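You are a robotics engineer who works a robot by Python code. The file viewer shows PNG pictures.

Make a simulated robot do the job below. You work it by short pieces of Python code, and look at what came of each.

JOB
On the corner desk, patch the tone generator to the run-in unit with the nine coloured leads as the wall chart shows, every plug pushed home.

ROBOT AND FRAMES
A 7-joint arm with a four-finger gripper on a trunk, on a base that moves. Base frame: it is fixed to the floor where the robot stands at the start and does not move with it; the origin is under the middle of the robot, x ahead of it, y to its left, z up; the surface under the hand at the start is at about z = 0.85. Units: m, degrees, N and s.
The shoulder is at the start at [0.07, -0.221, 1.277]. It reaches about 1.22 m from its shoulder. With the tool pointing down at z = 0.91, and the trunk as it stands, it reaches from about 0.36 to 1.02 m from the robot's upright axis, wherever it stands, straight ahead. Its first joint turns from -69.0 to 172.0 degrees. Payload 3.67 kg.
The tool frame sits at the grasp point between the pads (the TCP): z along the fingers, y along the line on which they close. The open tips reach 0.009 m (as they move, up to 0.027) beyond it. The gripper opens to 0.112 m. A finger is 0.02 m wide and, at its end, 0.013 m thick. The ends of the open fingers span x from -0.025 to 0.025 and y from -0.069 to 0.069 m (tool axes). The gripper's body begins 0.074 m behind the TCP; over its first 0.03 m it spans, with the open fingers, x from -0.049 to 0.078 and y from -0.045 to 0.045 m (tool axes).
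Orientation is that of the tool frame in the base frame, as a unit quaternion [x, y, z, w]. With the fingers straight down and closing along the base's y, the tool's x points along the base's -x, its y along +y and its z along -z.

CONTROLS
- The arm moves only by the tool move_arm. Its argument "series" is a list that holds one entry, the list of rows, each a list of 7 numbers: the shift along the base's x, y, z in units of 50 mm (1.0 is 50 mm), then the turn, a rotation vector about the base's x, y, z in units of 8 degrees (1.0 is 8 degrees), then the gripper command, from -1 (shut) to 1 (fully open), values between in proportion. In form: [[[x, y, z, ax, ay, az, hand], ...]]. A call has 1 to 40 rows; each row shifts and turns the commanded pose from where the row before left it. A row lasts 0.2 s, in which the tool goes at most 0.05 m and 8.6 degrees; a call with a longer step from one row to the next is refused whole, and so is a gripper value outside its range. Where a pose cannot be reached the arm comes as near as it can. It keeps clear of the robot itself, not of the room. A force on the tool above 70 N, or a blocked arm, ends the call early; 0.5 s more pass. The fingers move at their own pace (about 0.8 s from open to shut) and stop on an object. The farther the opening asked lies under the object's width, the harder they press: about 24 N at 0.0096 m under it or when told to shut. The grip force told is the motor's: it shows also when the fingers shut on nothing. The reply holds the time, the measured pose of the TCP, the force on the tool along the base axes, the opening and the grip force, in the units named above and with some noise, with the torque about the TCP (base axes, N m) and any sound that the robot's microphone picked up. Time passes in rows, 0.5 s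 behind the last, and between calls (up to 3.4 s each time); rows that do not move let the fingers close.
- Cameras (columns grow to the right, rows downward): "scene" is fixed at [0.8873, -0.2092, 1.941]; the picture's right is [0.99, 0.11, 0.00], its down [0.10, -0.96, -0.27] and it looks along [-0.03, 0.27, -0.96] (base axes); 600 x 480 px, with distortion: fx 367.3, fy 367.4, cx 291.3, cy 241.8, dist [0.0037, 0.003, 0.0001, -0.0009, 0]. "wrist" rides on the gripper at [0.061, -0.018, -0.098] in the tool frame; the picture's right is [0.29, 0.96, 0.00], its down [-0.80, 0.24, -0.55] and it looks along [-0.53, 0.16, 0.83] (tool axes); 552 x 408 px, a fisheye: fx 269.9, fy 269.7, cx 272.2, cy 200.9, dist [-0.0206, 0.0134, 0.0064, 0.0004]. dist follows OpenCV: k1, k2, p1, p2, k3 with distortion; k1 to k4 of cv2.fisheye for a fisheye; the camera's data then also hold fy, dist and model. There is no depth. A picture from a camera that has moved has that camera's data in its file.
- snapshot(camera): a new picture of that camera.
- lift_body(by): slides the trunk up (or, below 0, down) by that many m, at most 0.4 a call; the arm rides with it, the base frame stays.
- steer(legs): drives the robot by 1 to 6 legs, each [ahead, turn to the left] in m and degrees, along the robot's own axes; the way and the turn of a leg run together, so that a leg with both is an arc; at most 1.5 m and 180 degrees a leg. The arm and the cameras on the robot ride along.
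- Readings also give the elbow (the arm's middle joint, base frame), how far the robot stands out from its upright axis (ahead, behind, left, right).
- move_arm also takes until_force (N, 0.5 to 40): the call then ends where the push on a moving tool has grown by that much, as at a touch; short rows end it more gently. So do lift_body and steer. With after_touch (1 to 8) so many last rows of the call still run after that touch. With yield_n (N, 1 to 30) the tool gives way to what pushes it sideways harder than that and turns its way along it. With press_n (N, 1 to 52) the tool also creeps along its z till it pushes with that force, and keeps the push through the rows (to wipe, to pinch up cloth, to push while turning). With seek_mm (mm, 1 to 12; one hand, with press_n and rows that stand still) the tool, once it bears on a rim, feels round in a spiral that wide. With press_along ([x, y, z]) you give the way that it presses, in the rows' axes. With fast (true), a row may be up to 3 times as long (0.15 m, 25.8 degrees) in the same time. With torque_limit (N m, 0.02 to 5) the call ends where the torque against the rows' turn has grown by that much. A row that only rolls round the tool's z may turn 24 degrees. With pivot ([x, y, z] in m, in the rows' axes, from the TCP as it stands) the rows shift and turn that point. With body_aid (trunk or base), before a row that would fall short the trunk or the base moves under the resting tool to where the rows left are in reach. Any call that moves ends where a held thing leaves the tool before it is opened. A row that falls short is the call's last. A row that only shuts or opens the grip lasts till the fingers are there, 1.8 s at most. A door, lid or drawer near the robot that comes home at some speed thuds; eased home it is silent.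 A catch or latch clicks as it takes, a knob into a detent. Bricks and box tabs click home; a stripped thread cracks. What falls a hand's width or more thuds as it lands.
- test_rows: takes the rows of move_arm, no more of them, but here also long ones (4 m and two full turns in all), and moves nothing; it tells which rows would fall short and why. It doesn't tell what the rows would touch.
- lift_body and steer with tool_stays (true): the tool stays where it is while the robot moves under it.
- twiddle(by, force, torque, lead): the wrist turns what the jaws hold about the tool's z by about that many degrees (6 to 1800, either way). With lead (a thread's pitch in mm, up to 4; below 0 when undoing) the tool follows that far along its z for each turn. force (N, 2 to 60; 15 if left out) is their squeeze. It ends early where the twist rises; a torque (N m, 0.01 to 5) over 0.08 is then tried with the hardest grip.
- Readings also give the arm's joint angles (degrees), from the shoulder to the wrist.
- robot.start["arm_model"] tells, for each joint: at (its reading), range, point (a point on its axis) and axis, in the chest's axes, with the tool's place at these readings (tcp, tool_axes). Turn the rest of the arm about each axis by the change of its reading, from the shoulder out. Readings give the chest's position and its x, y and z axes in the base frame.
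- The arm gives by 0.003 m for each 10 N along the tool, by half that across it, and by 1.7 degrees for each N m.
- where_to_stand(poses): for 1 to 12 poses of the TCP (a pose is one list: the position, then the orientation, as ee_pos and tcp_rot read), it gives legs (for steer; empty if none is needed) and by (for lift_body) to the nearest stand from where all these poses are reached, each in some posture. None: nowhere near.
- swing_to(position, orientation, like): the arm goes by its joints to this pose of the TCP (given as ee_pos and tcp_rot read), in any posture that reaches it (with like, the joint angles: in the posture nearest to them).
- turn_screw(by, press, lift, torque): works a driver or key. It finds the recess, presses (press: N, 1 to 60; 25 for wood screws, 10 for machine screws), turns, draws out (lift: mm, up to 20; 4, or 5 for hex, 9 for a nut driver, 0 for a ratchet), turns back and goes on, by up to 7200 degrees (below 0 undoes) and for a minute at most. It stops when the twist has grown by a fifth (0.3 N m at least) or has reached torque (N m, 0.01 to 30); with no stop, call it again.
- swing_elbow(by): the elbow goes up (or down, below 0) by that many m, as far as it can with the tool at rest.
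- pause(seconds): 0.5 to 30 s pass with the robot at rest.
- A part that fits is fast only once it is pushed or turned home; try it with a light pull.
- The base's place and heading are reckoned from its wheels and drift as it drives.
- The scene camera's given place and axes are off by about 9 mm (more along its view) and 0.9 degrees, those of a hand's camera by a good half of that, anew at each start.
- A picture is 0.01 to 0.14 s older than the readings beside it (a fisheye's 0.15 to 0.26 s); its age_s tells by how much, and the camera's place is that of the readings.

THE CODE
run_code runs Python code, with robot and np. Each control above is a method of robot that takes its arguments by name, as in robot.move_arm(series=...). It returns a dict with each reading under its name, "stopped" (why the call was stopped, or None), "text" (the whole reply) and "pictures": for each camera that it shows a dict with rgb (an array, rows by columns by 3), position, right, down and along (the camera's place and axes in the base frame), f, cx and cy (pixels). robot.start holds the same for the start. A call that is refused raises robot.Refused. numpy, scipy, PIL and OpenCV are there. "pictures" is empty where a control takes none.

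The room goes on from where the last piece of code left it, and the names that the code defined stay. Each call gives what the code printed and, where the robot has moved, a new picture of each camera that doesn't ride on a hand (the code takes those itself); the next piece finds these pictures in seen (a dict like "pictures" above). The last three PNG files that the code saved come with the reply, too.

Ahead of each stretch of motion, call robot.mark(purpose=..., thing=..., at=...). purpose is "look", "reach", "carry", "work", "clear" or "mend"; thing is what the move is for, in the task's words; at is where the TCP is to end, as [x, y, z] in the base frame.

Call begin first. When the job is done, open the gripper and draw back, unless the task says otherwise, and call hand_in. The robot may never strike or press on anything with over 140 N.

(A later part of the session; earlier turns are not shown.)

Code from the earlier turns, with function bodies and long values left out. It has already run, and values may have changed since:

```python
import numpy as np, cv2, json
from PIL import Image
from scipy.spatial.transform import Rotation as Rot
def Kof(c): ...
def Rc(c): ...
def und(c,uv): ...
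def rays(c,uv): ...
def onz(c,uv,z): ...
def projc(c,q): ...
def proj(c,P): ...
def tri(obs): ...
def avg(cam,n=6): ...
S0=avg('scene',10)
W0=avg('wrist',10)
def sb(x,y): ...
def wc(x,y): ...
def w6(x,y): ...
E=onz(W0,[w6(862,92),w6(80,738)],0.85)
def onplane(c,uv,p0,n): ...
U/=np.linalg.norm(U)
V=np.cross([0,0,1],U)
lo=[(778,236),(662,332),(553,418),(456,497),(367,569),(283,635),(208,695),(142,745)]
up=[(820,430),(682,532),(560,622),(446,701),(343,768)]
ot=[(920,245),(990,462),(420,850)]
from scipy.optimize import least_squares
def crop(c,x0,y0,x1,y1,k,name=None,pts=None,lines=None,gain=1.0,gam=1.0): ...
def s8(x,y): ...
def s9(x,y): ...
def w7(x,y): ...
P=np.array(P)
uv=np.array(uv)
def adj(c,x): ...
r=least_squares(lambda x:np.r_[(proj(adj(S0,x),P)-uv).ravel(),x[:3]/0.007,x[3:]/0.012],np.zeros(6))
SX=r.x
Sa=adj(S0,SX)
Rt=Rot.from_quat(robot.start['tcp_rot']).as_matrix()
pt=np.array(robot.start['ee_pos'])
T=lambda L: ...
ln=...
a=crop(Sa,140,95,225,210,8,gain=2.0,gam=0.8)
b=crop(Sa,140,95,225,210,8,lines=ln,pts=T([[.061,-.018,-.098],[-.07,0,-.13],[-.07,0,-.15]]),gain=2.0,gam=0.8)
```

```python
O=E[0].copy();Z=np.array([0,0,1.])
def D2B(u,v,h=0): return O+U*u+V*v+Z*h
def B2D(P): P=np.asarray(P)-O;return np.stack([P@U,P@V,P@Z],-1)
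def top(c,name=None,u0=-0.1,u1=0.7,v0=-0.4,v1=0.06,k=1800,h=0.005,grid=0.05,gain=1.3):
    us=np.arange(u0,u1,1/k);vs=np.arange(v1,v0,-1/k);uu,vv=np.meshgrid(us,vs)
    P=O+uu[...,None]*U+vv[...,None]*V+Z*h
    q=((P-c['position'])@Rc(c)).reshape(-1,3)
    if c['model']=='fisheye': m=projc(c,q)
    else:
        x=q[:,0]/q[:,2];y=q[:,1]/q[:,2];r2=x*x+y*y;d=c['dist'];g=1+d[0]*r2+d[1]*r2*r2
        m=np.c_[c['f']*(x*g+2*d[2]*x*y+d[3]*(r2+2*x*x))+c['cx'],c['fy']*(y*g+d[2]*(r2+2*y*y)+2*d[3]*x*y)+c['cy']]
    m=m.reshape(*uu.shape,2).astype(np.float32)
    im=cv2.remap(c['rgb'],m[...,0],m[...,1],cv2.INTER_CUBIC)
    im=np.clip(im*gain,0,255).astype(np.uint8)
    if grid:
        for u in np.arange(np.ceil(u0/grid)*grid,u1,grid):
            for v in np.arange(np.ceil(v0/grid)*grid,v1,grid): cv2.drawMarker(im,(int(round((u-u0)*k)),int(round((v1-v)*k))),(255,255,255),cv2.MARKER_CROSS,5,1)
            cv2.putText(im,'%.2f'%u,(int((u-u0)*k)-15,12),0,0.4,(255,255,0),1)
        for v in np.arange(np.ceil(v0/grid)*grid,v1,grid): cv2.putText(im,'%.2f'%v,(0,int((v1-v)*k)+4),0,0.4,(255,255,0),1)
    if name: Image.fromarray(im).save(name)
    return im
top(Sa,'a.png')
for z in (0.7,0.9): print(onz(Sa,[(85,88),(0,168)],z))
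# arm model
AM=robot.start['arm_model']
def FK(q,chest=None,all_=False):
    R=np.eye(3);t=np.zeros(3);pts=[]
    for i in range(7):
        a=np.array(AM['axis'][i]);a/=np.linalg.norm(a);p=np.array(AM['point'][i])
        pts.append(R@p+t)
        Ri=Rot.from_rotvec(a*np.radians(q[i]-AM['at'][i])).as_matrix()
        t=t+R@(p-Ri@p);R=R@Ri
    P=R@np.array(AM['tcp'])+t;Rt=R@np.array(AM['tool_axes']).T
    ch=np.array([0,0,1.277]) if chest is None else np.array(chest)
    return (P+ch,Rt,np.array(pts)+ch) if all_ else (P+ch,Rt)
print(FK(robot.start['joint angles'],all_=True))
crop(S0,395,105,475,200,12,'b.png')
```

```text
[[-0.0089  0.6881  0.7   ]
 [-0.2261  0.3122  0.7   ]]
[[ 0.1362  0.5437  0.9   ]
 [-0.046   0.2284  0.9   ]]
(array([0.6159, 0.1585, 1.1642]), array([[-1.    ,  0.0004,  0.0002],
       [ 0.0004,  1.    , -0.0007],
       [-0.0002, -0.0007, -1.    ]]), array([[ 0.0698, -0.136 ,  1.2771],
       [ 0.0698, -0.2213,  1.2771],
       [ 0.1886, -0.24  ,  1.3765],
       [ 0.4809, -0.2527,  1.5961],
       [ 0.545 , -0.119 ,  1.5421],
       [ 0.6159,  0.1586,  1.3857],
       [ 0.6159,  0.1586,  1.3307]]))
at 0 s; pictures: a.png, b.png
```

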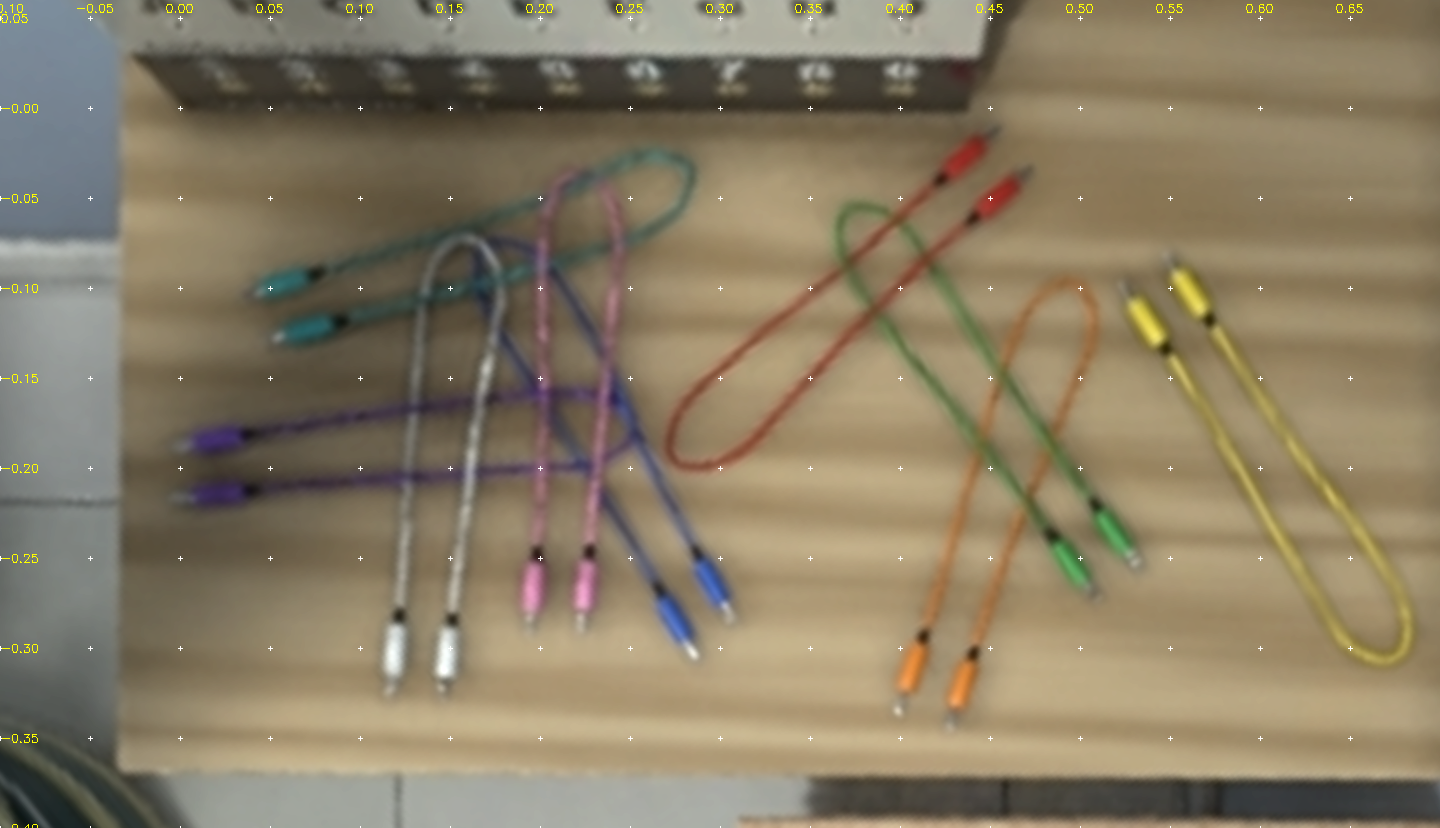

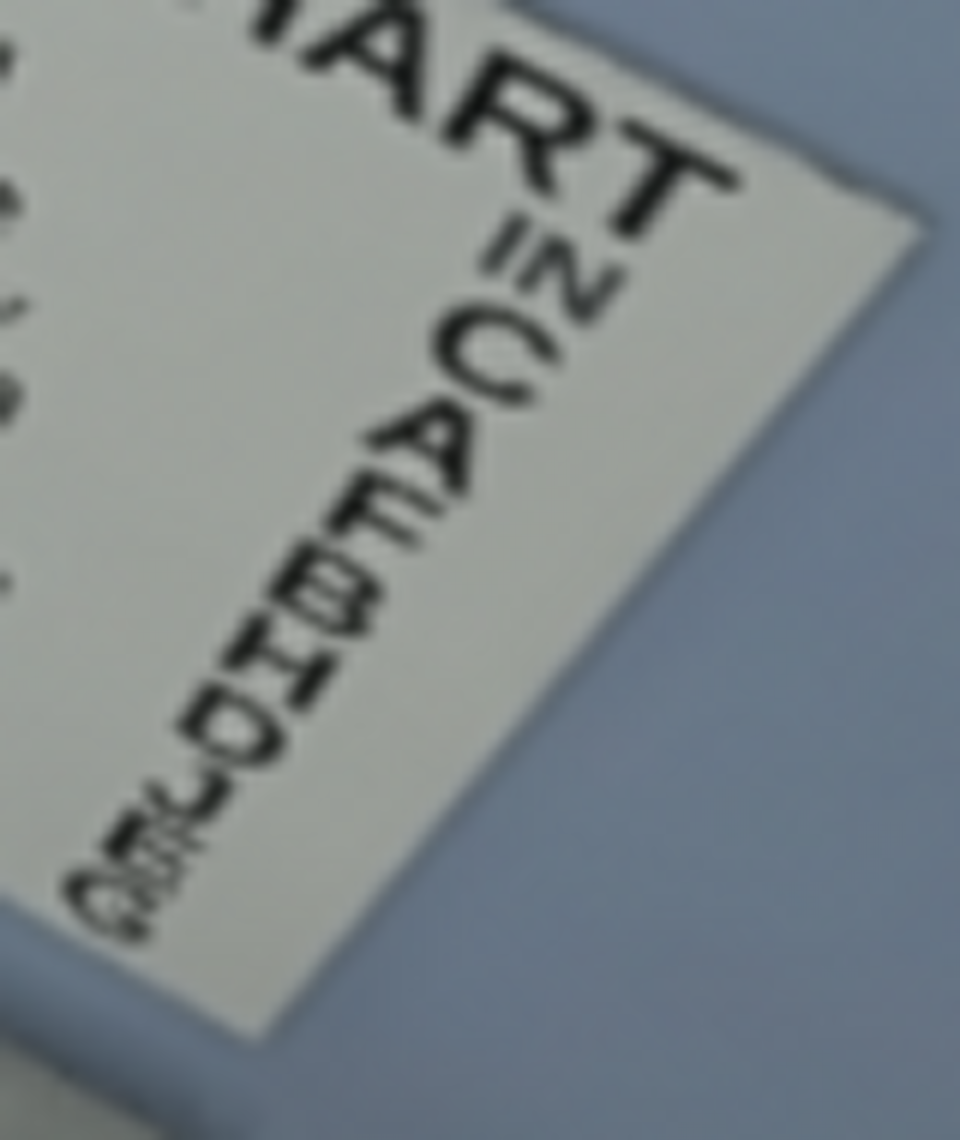

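```python
def Rtool(yaw,tilt=0,roll=0):
    # yaw: base-frame heading of plug tip (= -x tool); tilt>0 leans the hand back from the tip; roll>0 leans it to the right of the plug
    R0=np.array([[-1,0,0],[0,1,0],[0,0,-1.]])
    return Rot.from_euler('z',yaw,degrees=True).as_matrix()@Rot.from_euler('x',roll,degrees=True).as_matrix()@Rot.from_euler('y',-tilt,degrees=True).as_matrix()@R0
LIM=np.array(AM['range'])
def IK(P,R,q0,chest,w=0.002):
    def f(q):
        p,r=FK(q,chest);return np.r_[(p-P)*100,Rot.from_matrix(r@R.T).as_rotvec()*30,w*(q-q0)]
    s=least_squares(f,np.clip(q0,LIM[:,0]+1,LIM[:,1]-1),bounds=(LIM[:,0],LIM[:,1]));return s.x,np.linalg.norm(s.fun[:6])
YP=np.degrees(np.arctan2(V[1],V[0]));print(YP)
q0=np.array(robot.start['joint angles']);qf=q0.copy();qf[4]-=180;qf[5]*=-1;qf[6]+=180
P1=np.array([0.82,-0.05,1.10]);R1=Rtool(25)
q1,e=IK(P1,R1,qf,[0,0,1.277]);print(q1,e)
for s in np.linspace(0,1,9):
    p,r,pts=FK(q0+(q1-q0)*s,all_=True);print(round(s,2),p,B2D(p),pts[3])
ch=[0.18,0,1.277];q=q1
for n,u,v,h,y in [('red',.416,-.045,.024,44),('j1',.039,-.05,.053,90),('teal',.08,-.092,.024,196),('j9',.4,-.05,.053,90),('yel',.55,-.14,.024,120),('green',.48,-.23,.024,-57),('white',.12,-.28,.024,-93),('pink',.2,-.24,.024,-92),('orange',.41,-.29,.024,-105)]:
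    qq,e=IK(D2B(u,v,h),Rtool(y+YP-90),q1,ch);print(n,qq.round(0),round(e,3),FK(qq,ch,True)[2][3])
print(robot.where_to_stand(poses=[list(D2B(u,v,h))+list(Rot.from_matrix(Rtool(y+YP-90)).as_quat()) for u,v,h,y in [(.416,-.045,.024,44),(.039,-.05,.053,90),(.57,-.12,.024,120),(.12,-.28,.024,-93),(.4,-.05,.14,90)]])['text'])
print(onz(Sa,[(252,71)],1.3))
```

```text
63.03909838239737
[117.8535  21.5047  52.7992  87.9739 -60.9462 -67.5095  26.9455] 0.0006009204729392953
0.0 [0.6159 0.1585 1.1642] [-0.0513 -0.1742  0.3142] [ 0.4809 -0.2527  1.5961]
0.12 [0.7235 0.1901 1.1828] [ 0.0303 -0.0972  0.3328] [ 0.4884 -0.2695  1.5841]
0.25 [0.7926 0.2234 1.2259] [ 0.0768 -0.0362  0.3759] [ 0.4951 -0.2863  1.5715]
0.38 [0.8158 0.249  1.2651] [ 0.0859 -0.0029  0.4151] [ 0.5009 -0.3029  1.5586]
0.5 [0.8042 0.2557 1.276 ] [ 0.0725 -0.0022  0.426 ] [ 0.506  -0.3195  1.5452]
0.62 [0.7806 0.2325 1.2488] [ 0.062  -0.0335  0.3988] [ 0.5101 -0.336   1.5315]
0.75 [0.7687 0.172  1.1934] [ 0.0788 -0.0929  0.3434] [ 0.5134 -0.3524  1.5175]
0.88 [0.7824 0.0743 1.1344] [ 0.1353 -0.1738  0.2844] [ 0.5158 -0.3687  1.5032]
1.0 [ 0.82 -0.05  1.1 ] [ 0.2252 -0.2675  0.25  ] [ 0.5173 -0.3848  1.4887]
red [ 96.   4.  51.  59. -62. -61.  29.] 0.0 [ 0.77   -0.2256  1.3102]
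j1 [107.  -3.  56. 101. -77. -53.  32.] 0.0 [ 0.7513 -0.1618  1.4065]
teal [102.   4.  56. 104. -85. -55. -75.] 0.001 [ 0.7634 -0.2255  1.3665]
j9 [ 97.   6.  55.  64. -67. -64. -13.] 0.001 [ 0.7683 -0.2487  1.3239]
yel [ 91.  11.  57.  47. -66. -67. -62.] 0.002 [ 0.7666 -0.2888  1.2658]
green [109.  11.  27.  75. -42. -45. 116.] 0.001 [ 0.7462 -0.3017  1.4147]
white [131. -21.  14. 123.  24.  -6. 120.] 0.001 [ 0.6365 -0.0293  1.5692]
pink [128. -19.  10. 111.  15. -15. 126.] 0.001 [ 0.6561 -0.0429  1.5507]
orange [120.  -4.   3.  92.  -2. -28. 139.] 0.001 [ 0.7184 -0.1825  1.5021]
legs: [[0.375, 0.0]]
by: 0.0
[[0.759  0.3363 1.3   ]]
at 0 s; pictures: scene
```

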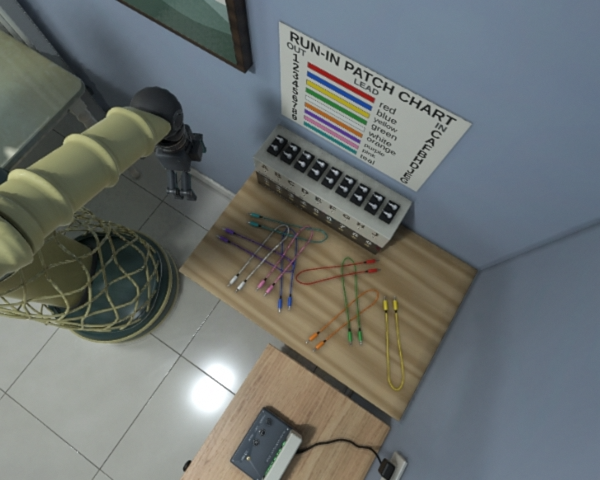

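```python
P1=np.array([0.76,-0.09,1.10]);R1=Rtool(20)
q1,e=IK(P1,R1,qf,[0,0,1.277]);print(q1,e)
print([B2D(FK(q0+(q1-q0)*s)[0])[1].round(3) for s in np.linspace(0,1,9)])
def show(r,keys=('t','stopped','ee_pos','force','finger_gap','grip_force','joint angles')): print({k:r.get(k) for k in keys})
robot.mark(purpose='reach',thing='red lead',at=P1.tolist())
try:
    r=robot.swing_to(position=P1.tolist(),orientation=Rot.from_matrix(R1).as_quat().tolist(),like=q1.tolist());print(r['text'])
except robot.Refused as e: print('refused',e)
```

```text
[122.5127  27.2119  49.7329  99.2811 -62.686  -64.537   35.4183] 0.0004456669906182296
[np.float64(-0.174), np.float64(-0.11), np.float64(-0.059), np.float64(-0.034), np.float64(-0.041), np.float64(-0.081), np.float64(-0.148), np.float64(-0.234), np.float64(-0.33)]
t: 6.4
ee_pos: [0.7602, -0.0894, 1.1001]
tcp_rot: [-0.174, 0.985, 0.001, -0.002]
force: [0.5, -0.3, 0.5]
ft_torque: [-0.01, 0.01, -0.04]
finger_gap: 0.112
grip_force: 0.0
joint angles: [124.0, 26.1, 47.5, 99.1, -60.4, -63.0, 34.1]
elbow: [0.4789, -0.4251, 1.5237]
trunk travel left (down, up): [-0.725, 0.115]
robot x, y, heading: [0.0021, 0.0025, 0.2]
stands out: [0.826, 0.28, 0.3, 0.521]
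chest position: [0.0009, -0.0008, 1.2755]
chest axes: [[1.0, 0.0, -0.0002], [0.0, 1.0, -0.0001], [0.0002, 0.0001, 1.0]]
at 6 s; pictures: scene
```

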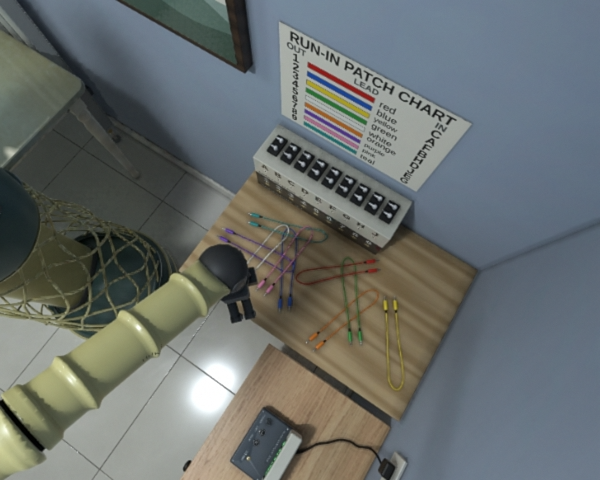

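```python
W1=avg('wrist',6);W1['st']=r
robot.mark(purpose='reach',thing='red lead',at=[0.94,-0.09,1.10])
r=robot.steer(legs=[[0.18,0]]);print(r['text'])
W2=avg('wrist',6);W2['st']=r;S2=avg('scene',6)
crop(W1,0,0,552,408,2,'a.png');crop(W2,0,0,552,408,2,'b.png')
print(robot.snapshot(camera='wrist').keys(),{k:v for k,v in S2.items() if k!='rgb'})
```

```text
t: 8.3
ee_pos: [0.9427, -0.0907, 1.0997]
tcp_rot: [-0.175, 0.985, 0.002, -0.002]
force: [0.8, 0.1, 1.0]
ft_torque: [0.0, 0.02, 0.01]
finger_gap: 0.112
grip_force: 0.1
joint angles: [124.0, 26.1, 47.5, 99.1, -60.4, -63.0, 34.1]
elbow: [0.6635, -0.4257, 1.5246]
trunk travel left (down, up): [-0.724, 0.116]
robot x, y, heading: [0.18, 0.0001, 0.2]
stands out: [0.828, 0.28, 0.3, 0.521]
chest position: [0.1832, -0.0017, 1.2761]
chest axes: [[1.0, 0.0015, -0.0012], [-0.0015, 1.0, 0.0005], [0.0012, -0.0005, 1.0]]
dict_keys(['stopped', 'text', 'taken', 'pictures']) {'position': array([ 0.8873, -0.2092,  1.941 ]), 'right': array([0.9941, 0.1084, 0.    ]), 'down': array([ 0.1043, -0.9568, -0.2715]), 'along': array([-0.0294,  0.2699, -0.9624]), 'f': 367.3, 'cx': 291.3, 'cy': 241.8, 'fy': 367.4, 'dist': array([ 0.0037,  0.003 ,  0.0001, -0.0009,  0.    ]), 'model': 'radial', 'age_s': 0.088}
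at 8 s; pictures: scene, a.png, b.png
```

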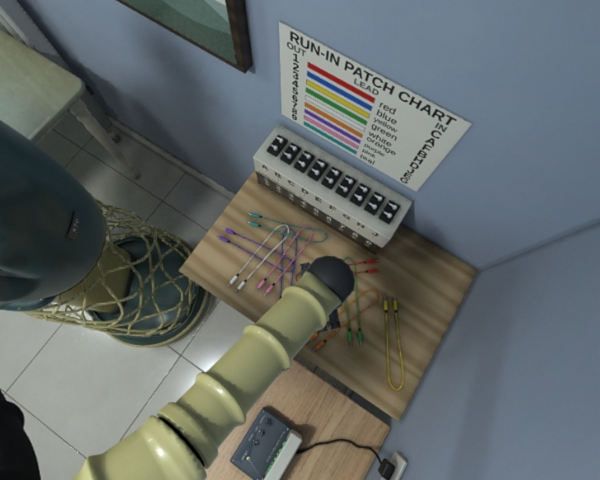

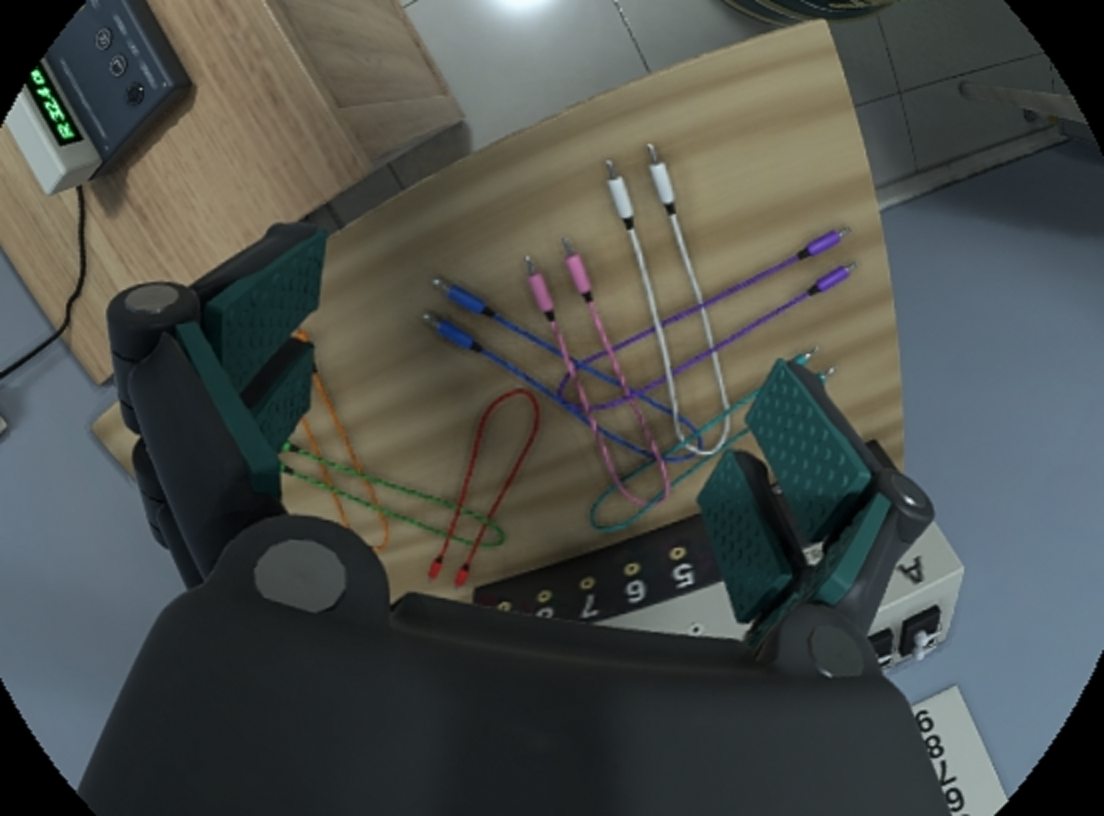

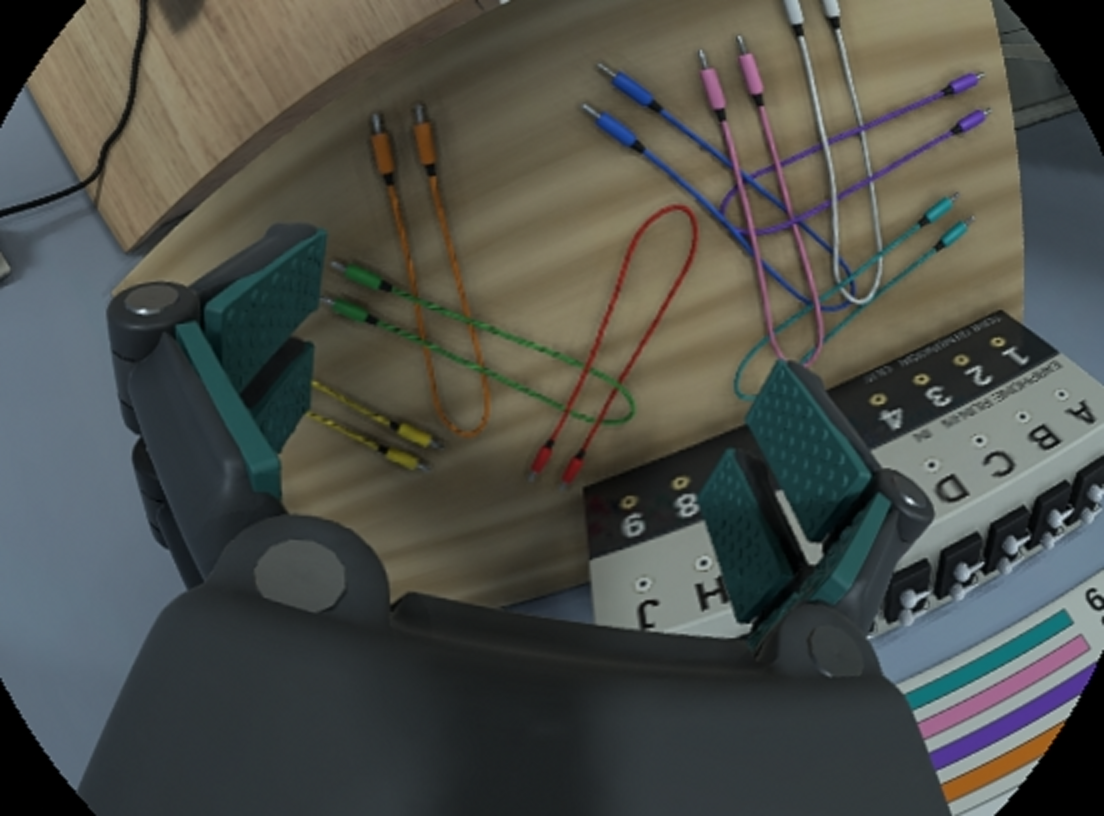

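```python
crop(W2,335,60,455,205,9,'a.png',gain=1.4);crop(W2,150,40,330,255,6,'b.png',gain=1.4);crop(W2,280,150,552,320,5,'c.png',gain=1.2)
```

```text
at 8 s; pictures: a.png, b.png, c.png
```

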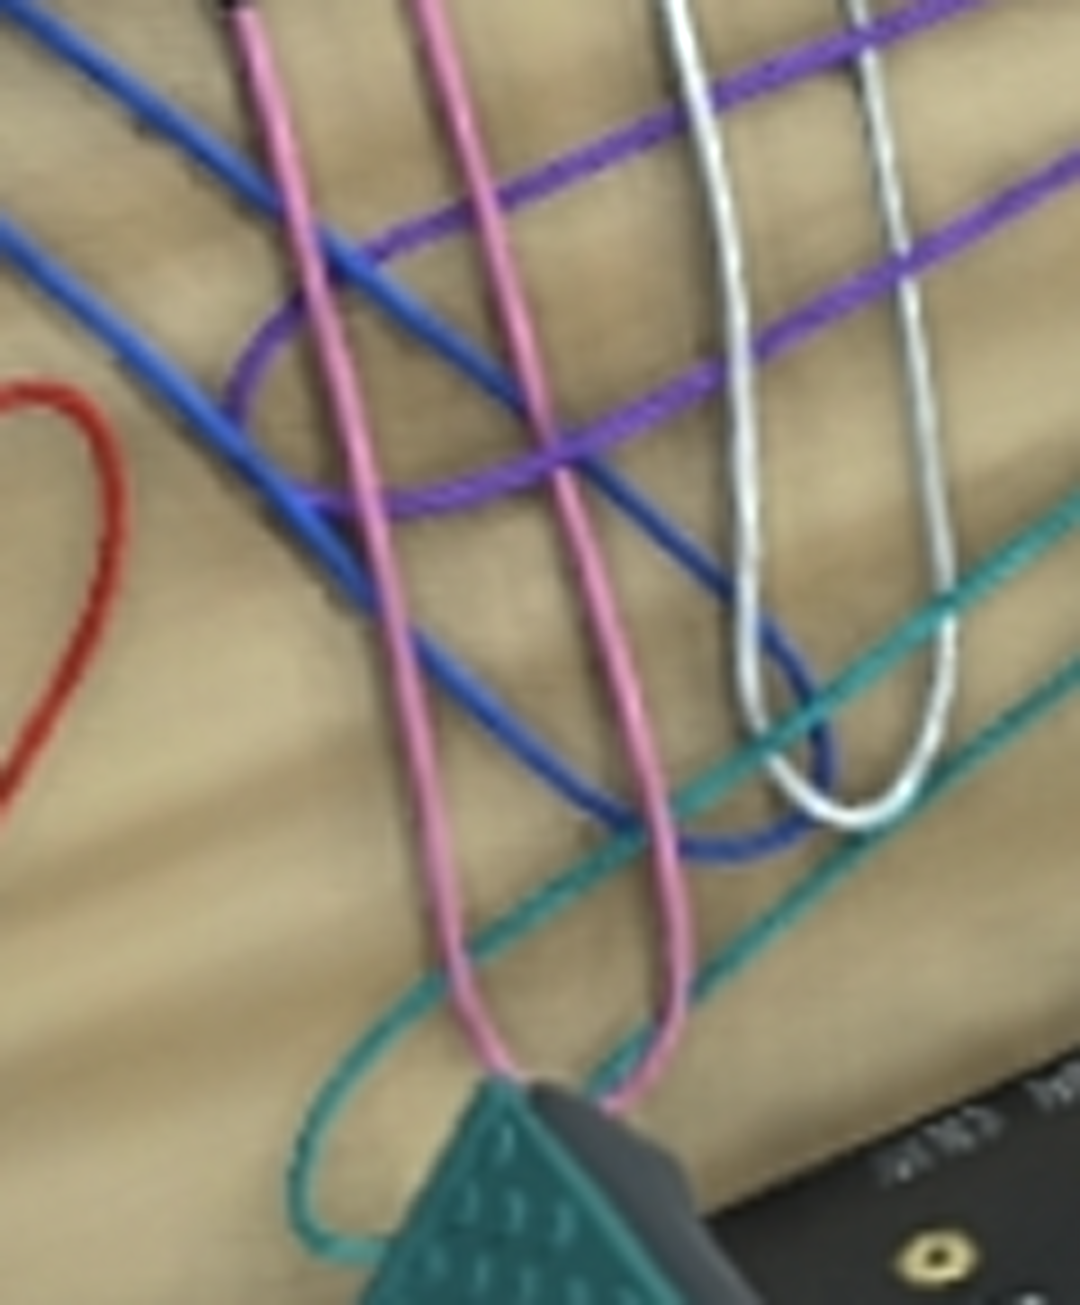

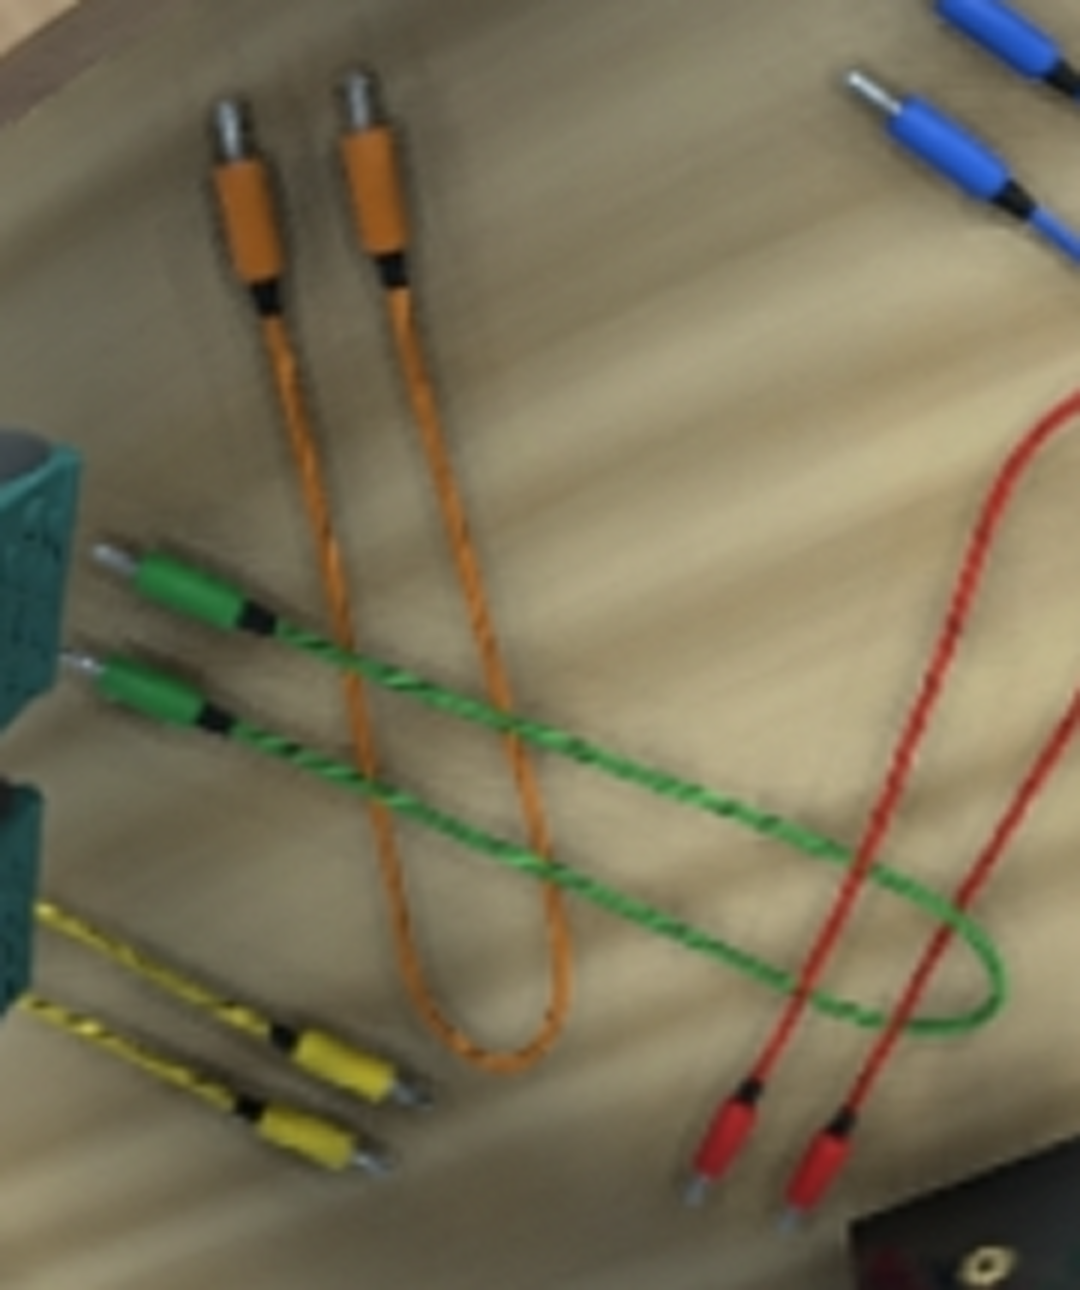

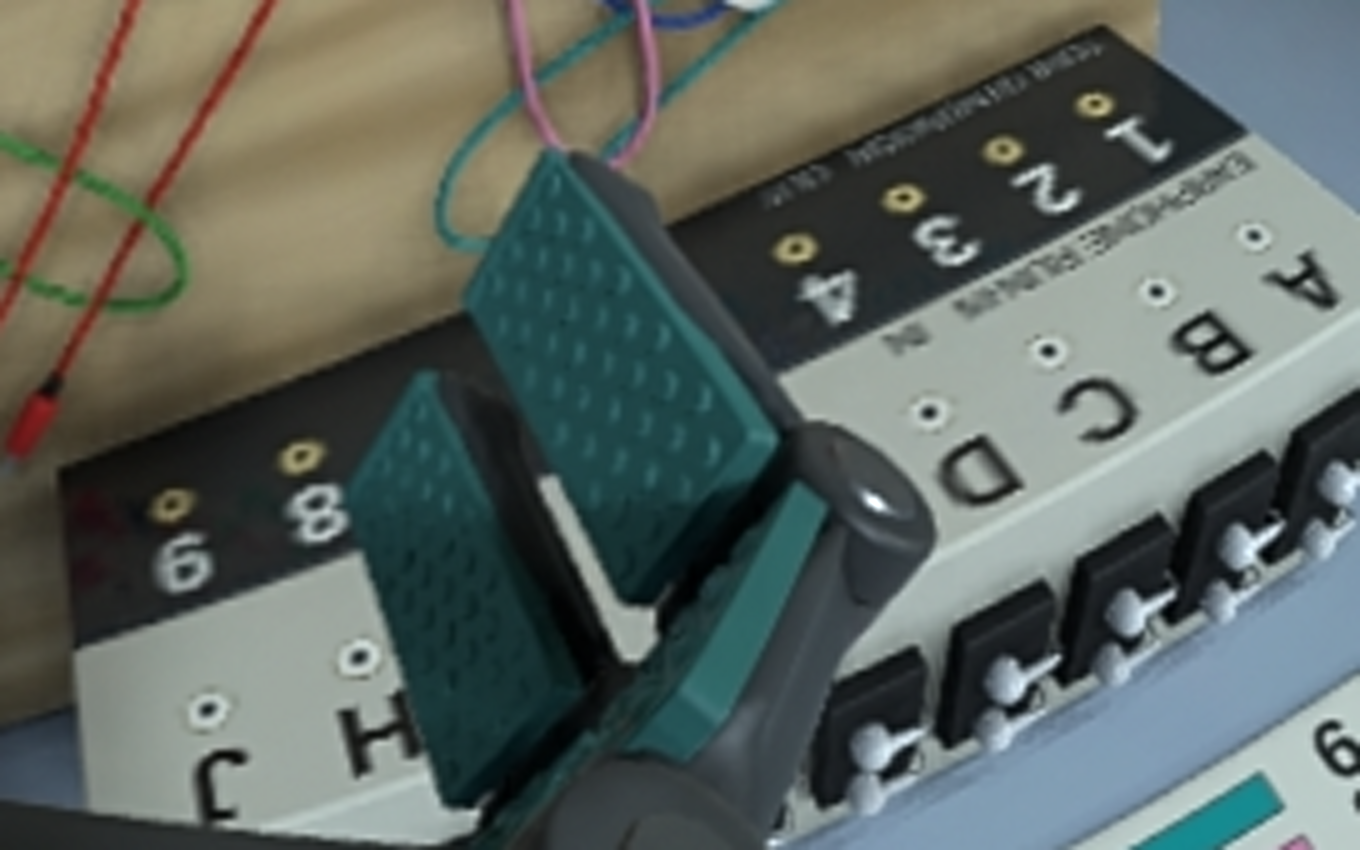

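```python
from scipy import ndimage as ndi
HE=np.zeros(6)   # hand-eye correction in camera axes
def wadj(c,he=None,drift=None):
    he=HE if he is None else he
    R=Rc(c);p=c['position']+R@he[:3];R=R@Rot.from_rotvec(he[3:]).as_matrix()
    if drift is not None:
        Rz=Rot.from_rotvec([0,0,drift[2]]).as_matrix();p=Rz@p+[drift[0],drift[1],0];R=Rz@R
    d=dict(c);d['position']=p;d['right'],d['down'],d['along']=R.T;return d
def patch(c,P0,a,b,ra,rb,res=0.0002):
    xs=np.arange(-ra,ra+1e-9,res);ys=np.arange(-rb,rb+1e-9,res);xx,yy=np.meshgrid(xs,ys)
    P=P0+xx[...,None]*a+yy[...,None]*b
    m=proj(c,P.reshape(-1,3)).reshape(*xx.shape,2).astype(np.float32)
    return cv2.remap(c['rgb'].astype(np.float32),m[...,0],m[...,1],cv2.INTER_CUBIC),xx,yy
def findjack(c,P0,s=0.006):
    im,xx,yy=patch(c,P0,U,-Z,s+0.0075,s+0.0075)
    g=im[...,:2].mean(2);k=np.arange(-0.0074,0.00741,0.0002);r=np.hypot(*np.meshgrid(k,k))
    lowrow=P0[2]<0.93
    t=np.where(r<0.0019,0.0,np.where(r<0.0052,1.0,0.1 if lowrow else 0.75)).astype(np.float32);t=ndi.gaussian_filter(t,4)
    m=cv2.matchTemplate(g,t,cv2.TM_CCOEFF_NORMED);j,i=np.unravel_index(m.argmax(),m.shape);n=len(k)//2
    P=P0+xx[j+n,i+n]*U-yy[j+n,i+n]*Z
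    return proj(c,P)[0],m.max(),P,im
PN=np.array([0.0388,0.0,0.035,0.119,0.0451])
def JP(k,row): return D2B(PN[0]+PN[4]*(k-1),PN[1],PN[2+row])
JO=[];ims=[]
for nm,c,js in [('W0',W0,[(k,0) for k in range(1,9)]+[(k,1) for k in range(1,6)]),('W1',W1,[(5,0),(6,0),(7,0),(8,0),(5,1)]),('W2',W2,[(k,r_) for k in(1,2,3,4,8,9) for r_ in(0,1)])]:
    for k,row in js:
        uv,sc,P,im=findjack(c,JP(k,row),0.009);print(nm,k,row,round(sc,2),(B2D(P)-B2D(JP(k,row)))*1000);JO.append((c,nm,k,row,uv));ims.append(im)
while len(ims)%8:ims.append(ims[0]*0)
Image.fromarray(np.clip(np.vstack([np.hstack(ims[i:i+8]) for i in range(0,len(ims),8)]),0,255).astype(np.uint8)).save('a.png')
top(W2,'b.png',h=0.006);top(W1,'c.png',h=0.006)
```

```text
W0 1 0 0.77 [-0.5 -0.   0.1]
W0 2 0 0.76 [-0.3 -0.  -0.1]
W0 3 0 0.77 [ 0.1 -0.   0.5]
W0 4 0 0.74 [-0.1 -0.   1.3]
W0 5 0 0.68 [ 1.3 -0.   0.3]
W0 6 0 0.74 [-0.5  0.   1.1]
W0 7 0 0.73 [-0.5 -0.   1.5]
W0 8 0 0.59 [-1.3  0.   1.7]
W0 1 1 0.81 [-0.7  0.   0.1]
W0 2 1 0.71 [-0.5 -0.   0.3]
W0 3 1 0.66 [-0.3 -0.   0.7]
W0 4 1 0.59 [ 0.3 -0.   1.1]
W0 5 1 0.59 [ 1.1 -0.   0.7]
W1 5 0 0.74 [-1.9  0.   1.5]
W1 6 0 0.76 [-2.1 -0.   1.9]
W1 7 0 0.77 [-1.9  0.   2.5]
W1 8 0 0.79 [-2.1  0.   2.7]
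W1 5 1 0.61 [-2.9  0.   1.7]
W2 1 0 0.79 [-0.1 -0.  -1.9]
W2 1 1 0.87 [-0.9 -0.  -1.9]
W2 2 0 0.78 [-0.5 -0.  -1.7]
W2 2 1 0.86 [-1.3 -0.  -1.7]
W2 3 0 0.79 [-1.1 -0.  -1.7]
W2 3 1 0.87 [-1.7 -0.  -1.5]
W2 4 0 0.76 [-1.3  0.  -1.3]
W2 4 1 0.85 [-1.9  0.  -1.5]
W2 8 0 0.78 [-2.7 -0.  -0.9]
W2 8 1 0.87 [-3.3 -0.  -0.9]
W2 9 0 0.73 [-3.1 -0.  -0.5]
W2 9 1 0.89 [-3.3 -0.  -0.7]
at 8 s; pictures: a.png, b.png, c.png
```

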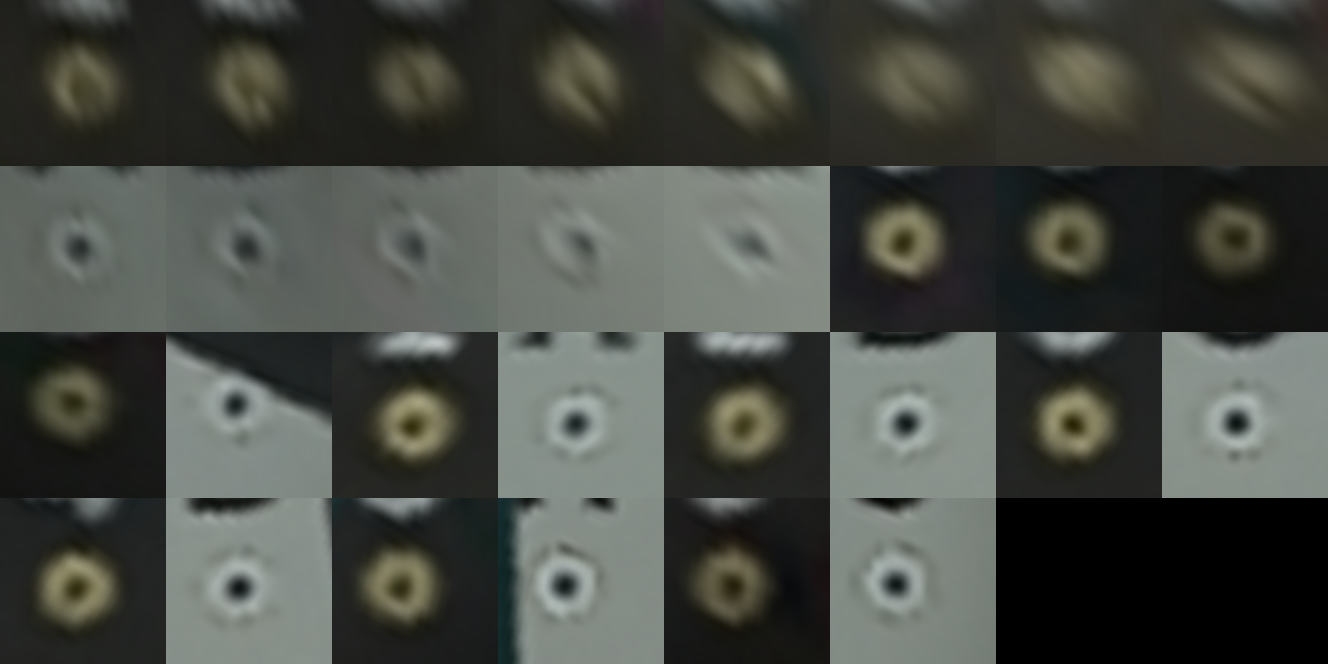

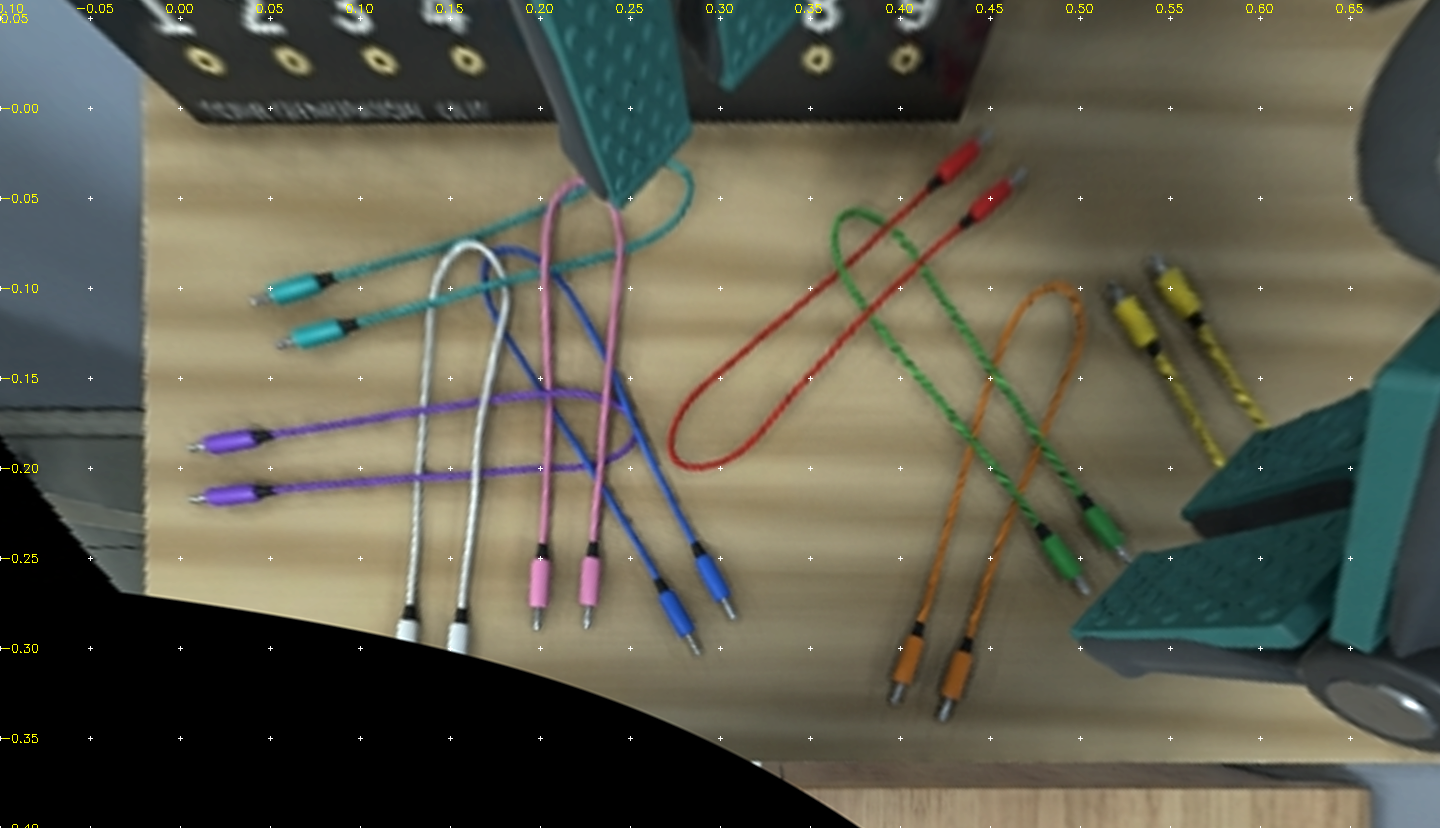

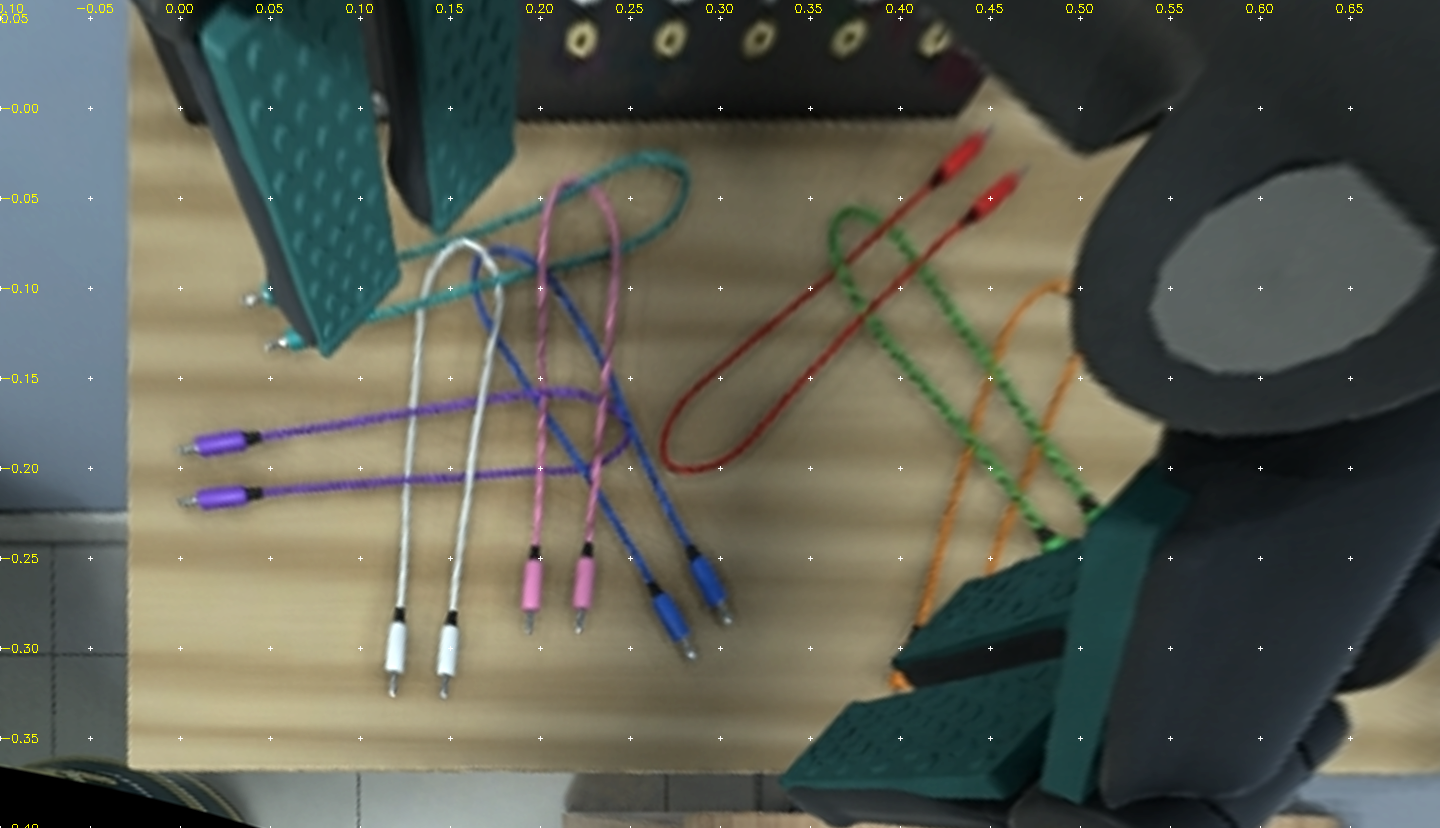

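```python
# seeds: (u,v,heading of tip in desk frame)
PL={'teal_n':(.060,-.099,194),'teal_f':(.072,-.125,194),'purple_n':(.023,-.185,188),'purple_f':(.023,-.215,184),
'white_l':(.121,-.300,266),'white_r':(.151,-.302,266),'pink_l':(.197,-.264,267),'pink_r':(.226,-.264,266),
'blue_l':(.273,-.280,297),'blue_r':(.295,-.262,297),'orange_l':(.405,-.308,256),'orange_r':(.433,-.316,255),
'green_l':(.491,-.251,305),'green_r':(.515,-.234,305),'yellow_l':(.534,-.119,120),'yellow_r':(.559,-.103,120),'red_n':(.433,-.029,43),'red_f':(.451,-.050,43)}
def dirv(a): return U*np.cos(np.radians(a))+V*np.sin(np.radians(a))
def findplug(c,u,v,a,h=0.0055,s=0.009,sa=8,ret=False):
    # template: barrel of its own colour, dark relief behind; returns barrel centre (u,v), heading
    best=None;res=0.0004
    for it in range(2):
        d=dirv(a);n=np.cross(Z,d)
        im,xx,yy=patch(c,D2B(u,v,h),d,n,0.04,0.02,res)
        lab=cv2.cvtColor(np.clip(im/255,0,1).astype(np.float32),cv2.COLOR_RGB2Lab)
        bg=np.median(lab.reshape(-1,3),0);D=lab-bg
        D=np.dstack([D[...,0]*0.5,D[...,1],D[...,2]])
        dist=np.linalg.norm(D,axis=2)
        k=ndi.uniform_filter(D,(15,45,0));kk=np.linalg.norm(k,axis=2);kk[(abs(xx)>s)|(abs(yy)>s)]=0
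        j,i=np.unravel_index(kk.argmax(),kk.shape);col=k[j,i]
        m=np.clip((D@col)/(col@col),0,1)*(np.abs(np.cross(D,col/np.linalg.norm(col))).sum(2)<0.9*np.linalg.norm(col))
        def sc(p):
            X=(xx-p[0])*np.cos(p[2])+(yy-p[1])*np.sin(p[2]);Y=-(xx-p[0])*np.sin(p[2])+(yy-p[1])*np.cos(p[2])
            t=1/(1+np.exp(np.clip((abs(X)-0.014)/0.0007,-30,30)))/(1+np.exp(np.clip((abs(Y)-0.0057)/0.0007,-30,30)))
            return -(t*m).sum()
        from scipy.optimize import minimize
        r=minimize(lambda p:sc(p*[.001,.001,.05]),[xx[j,i]*1000,yy[j,i]*1000,0],method='Nelder-Mead',options=dict(xatol=.02,fatol=.05,initial_simplex=np.array([xx[j,i]*1000,yy[j,i]*1000,0])+np.r_[np.zeros((1,3)),np.eye(3)]))
        p=r.x*[.001,.001,.05];P=D2B(u,v,h)+d*p[0]+n*p[1];u,v,_=B2D(P);a=a+np.degrees(p[2]);s=0.003
    return (u,v,a,-r.fun*res*res/(0.028*0.0114))
vis={'W0':['teal_n','teal_f','purple_n','purple_f'],'W1':['purple_n','purple_f','white_l','white_r','pink_l','pink_r','blue_l','blue_r','red_n','red_f'],'W2':[k for k in PL if not k.startswith('white')],'S':list(PL)}
CAM={'W0':W0,'W1':W1,'W2':W2,'S':Sa};PO=[]
for nm in vis:
    for k in vis[nm]:
        f=findplug(CAM[nm],*PL[k]);uv=proj(CAM[nm],D2B(f[0],f[1],0.0055))[0];PO.append((nm,k,uv));print(nm,k,np.round(f,4))
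```

```text
W0 teal_n [  0.057   -0.0979 196.7348   0.7696]
W0 teal_f [  0.0704  -0.1234 194.9635   0.7839]
W0 purple_n [  0.0202  -0.1839 189.951    0.7472]
W0 purple_f [  0.0208  -0.2138 187.6811   0.7458]
W1 purple_n [  0.0226  -0.1857 188.4165   0.7948]
W1 purple_f [  0.0232  -0.2158 185.6294   0.7839]
W1 white_l [  0.1199  -0.2992 264.9687   0.7127]
W1 white_r [  0.1487  -0.301  263.9682   0.7173]
W1 pink_l [  0.1956  -0.2648 265.3117   0.7427]
W1 pink_r [  0.2243  -0.2636 263.6937   0.7516]
W1 blue_l [  0.2725  -0.282  299.7236   0.7573]
W1 blue_r [  0.2929  -0.2621 297.3475   0.7897]
W1 red_n [ 0.4341 -0.0265 43.9467  0.7204]
W1 red_f [ 0.4526 -0.0482 42.1063  0.7148]
W2 teal_n [  0.0625  -0.1    194.3147   0.8121]
W2 teal_f [  0.0757  -0.125  193.2865   0.8057]
W2 purple_n [  0.0272  -0.185  188.1599   0.7614]
W2 purple_f [  0.028   -0.2147 185.6822   0.7535]
W2 pink_l [  0.1994  -0.2636 266.0843   0.7541]
W2 pink_r [  0.2274  -0.2625 265.6764   0.7453]
W2 blue_l [  0.2752  -0.2801 299.2721   0.731 ]
W2 blue_r [  0.2953  -0.2605 298.1673   0.7302]
W2 orange_l [  0.4048  -0.3062 251.1808   0.688 ]
W2 orange_r [  0.4317  -0.3146 251.8525   0.6841]
W2 green_l [  0.4897  -0.2492 306.4742   0.7416]
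W2 green_r [  0.5132  -0.2326 306.3512   0.7314]
W2 yellow_l [  0.5313  -0.1182 122.3397   0.7808]
W2 yellow_r [  0.5552  -0.1023 126.305    0.7599]
W2 red_n [ 0.4322 -0.0291 41.83    0.7235]
W2 red_f [ 0.45   -0.0508 41.7914  0.7057]
S teal_n [  0.0583  -0.097  196.3467   0.7863]
S teal_f [  0.0714  -0.1228 193.7319   0.7998]
S purple_n [  0.0212  -0.184  188.9263   0.7782]
S purple_f [  0.022  -0.214 184.398   0.793]
S white_l [  0.1191  -0.3012 265.1487   0.7094]
S white_r [  0.1481  -0.3027 265.1179   0.68  ]
S pink_l [  0.1964  -0.2657 265.2072   0.7543]
S pink_r [  0.2253  -0.2651 264.642    0.7498]
S blue_l [  0.2743  -0.2833 299.4384   0.7642]
S blue_r [  0.2948  -0.263  297.9116   0.7613]
S orange_l [  0.4068  -0.3104 251.6374   0.705 ]
S orange_r [  0.4344  -0.3197 252.425    0.6984]
S green_l [  0.494   -0.2522 304.781    0.7413]
S green_r [  0.5178  -0.2354 305.6195   0.7401]
S yellow_l [  0.5369  -0.1189 122.6959   0.736 ]
S yellow_r [  0.5612  -0.1028 122.7846   0.7311]
S red_n [ 0.4352 -0.0281 42.3702  0.742 ]
S red_f [ 0.4536 -0.0499 41.2363  0.7391]
at 8 s; pictures: none, as the robot has not moved
```

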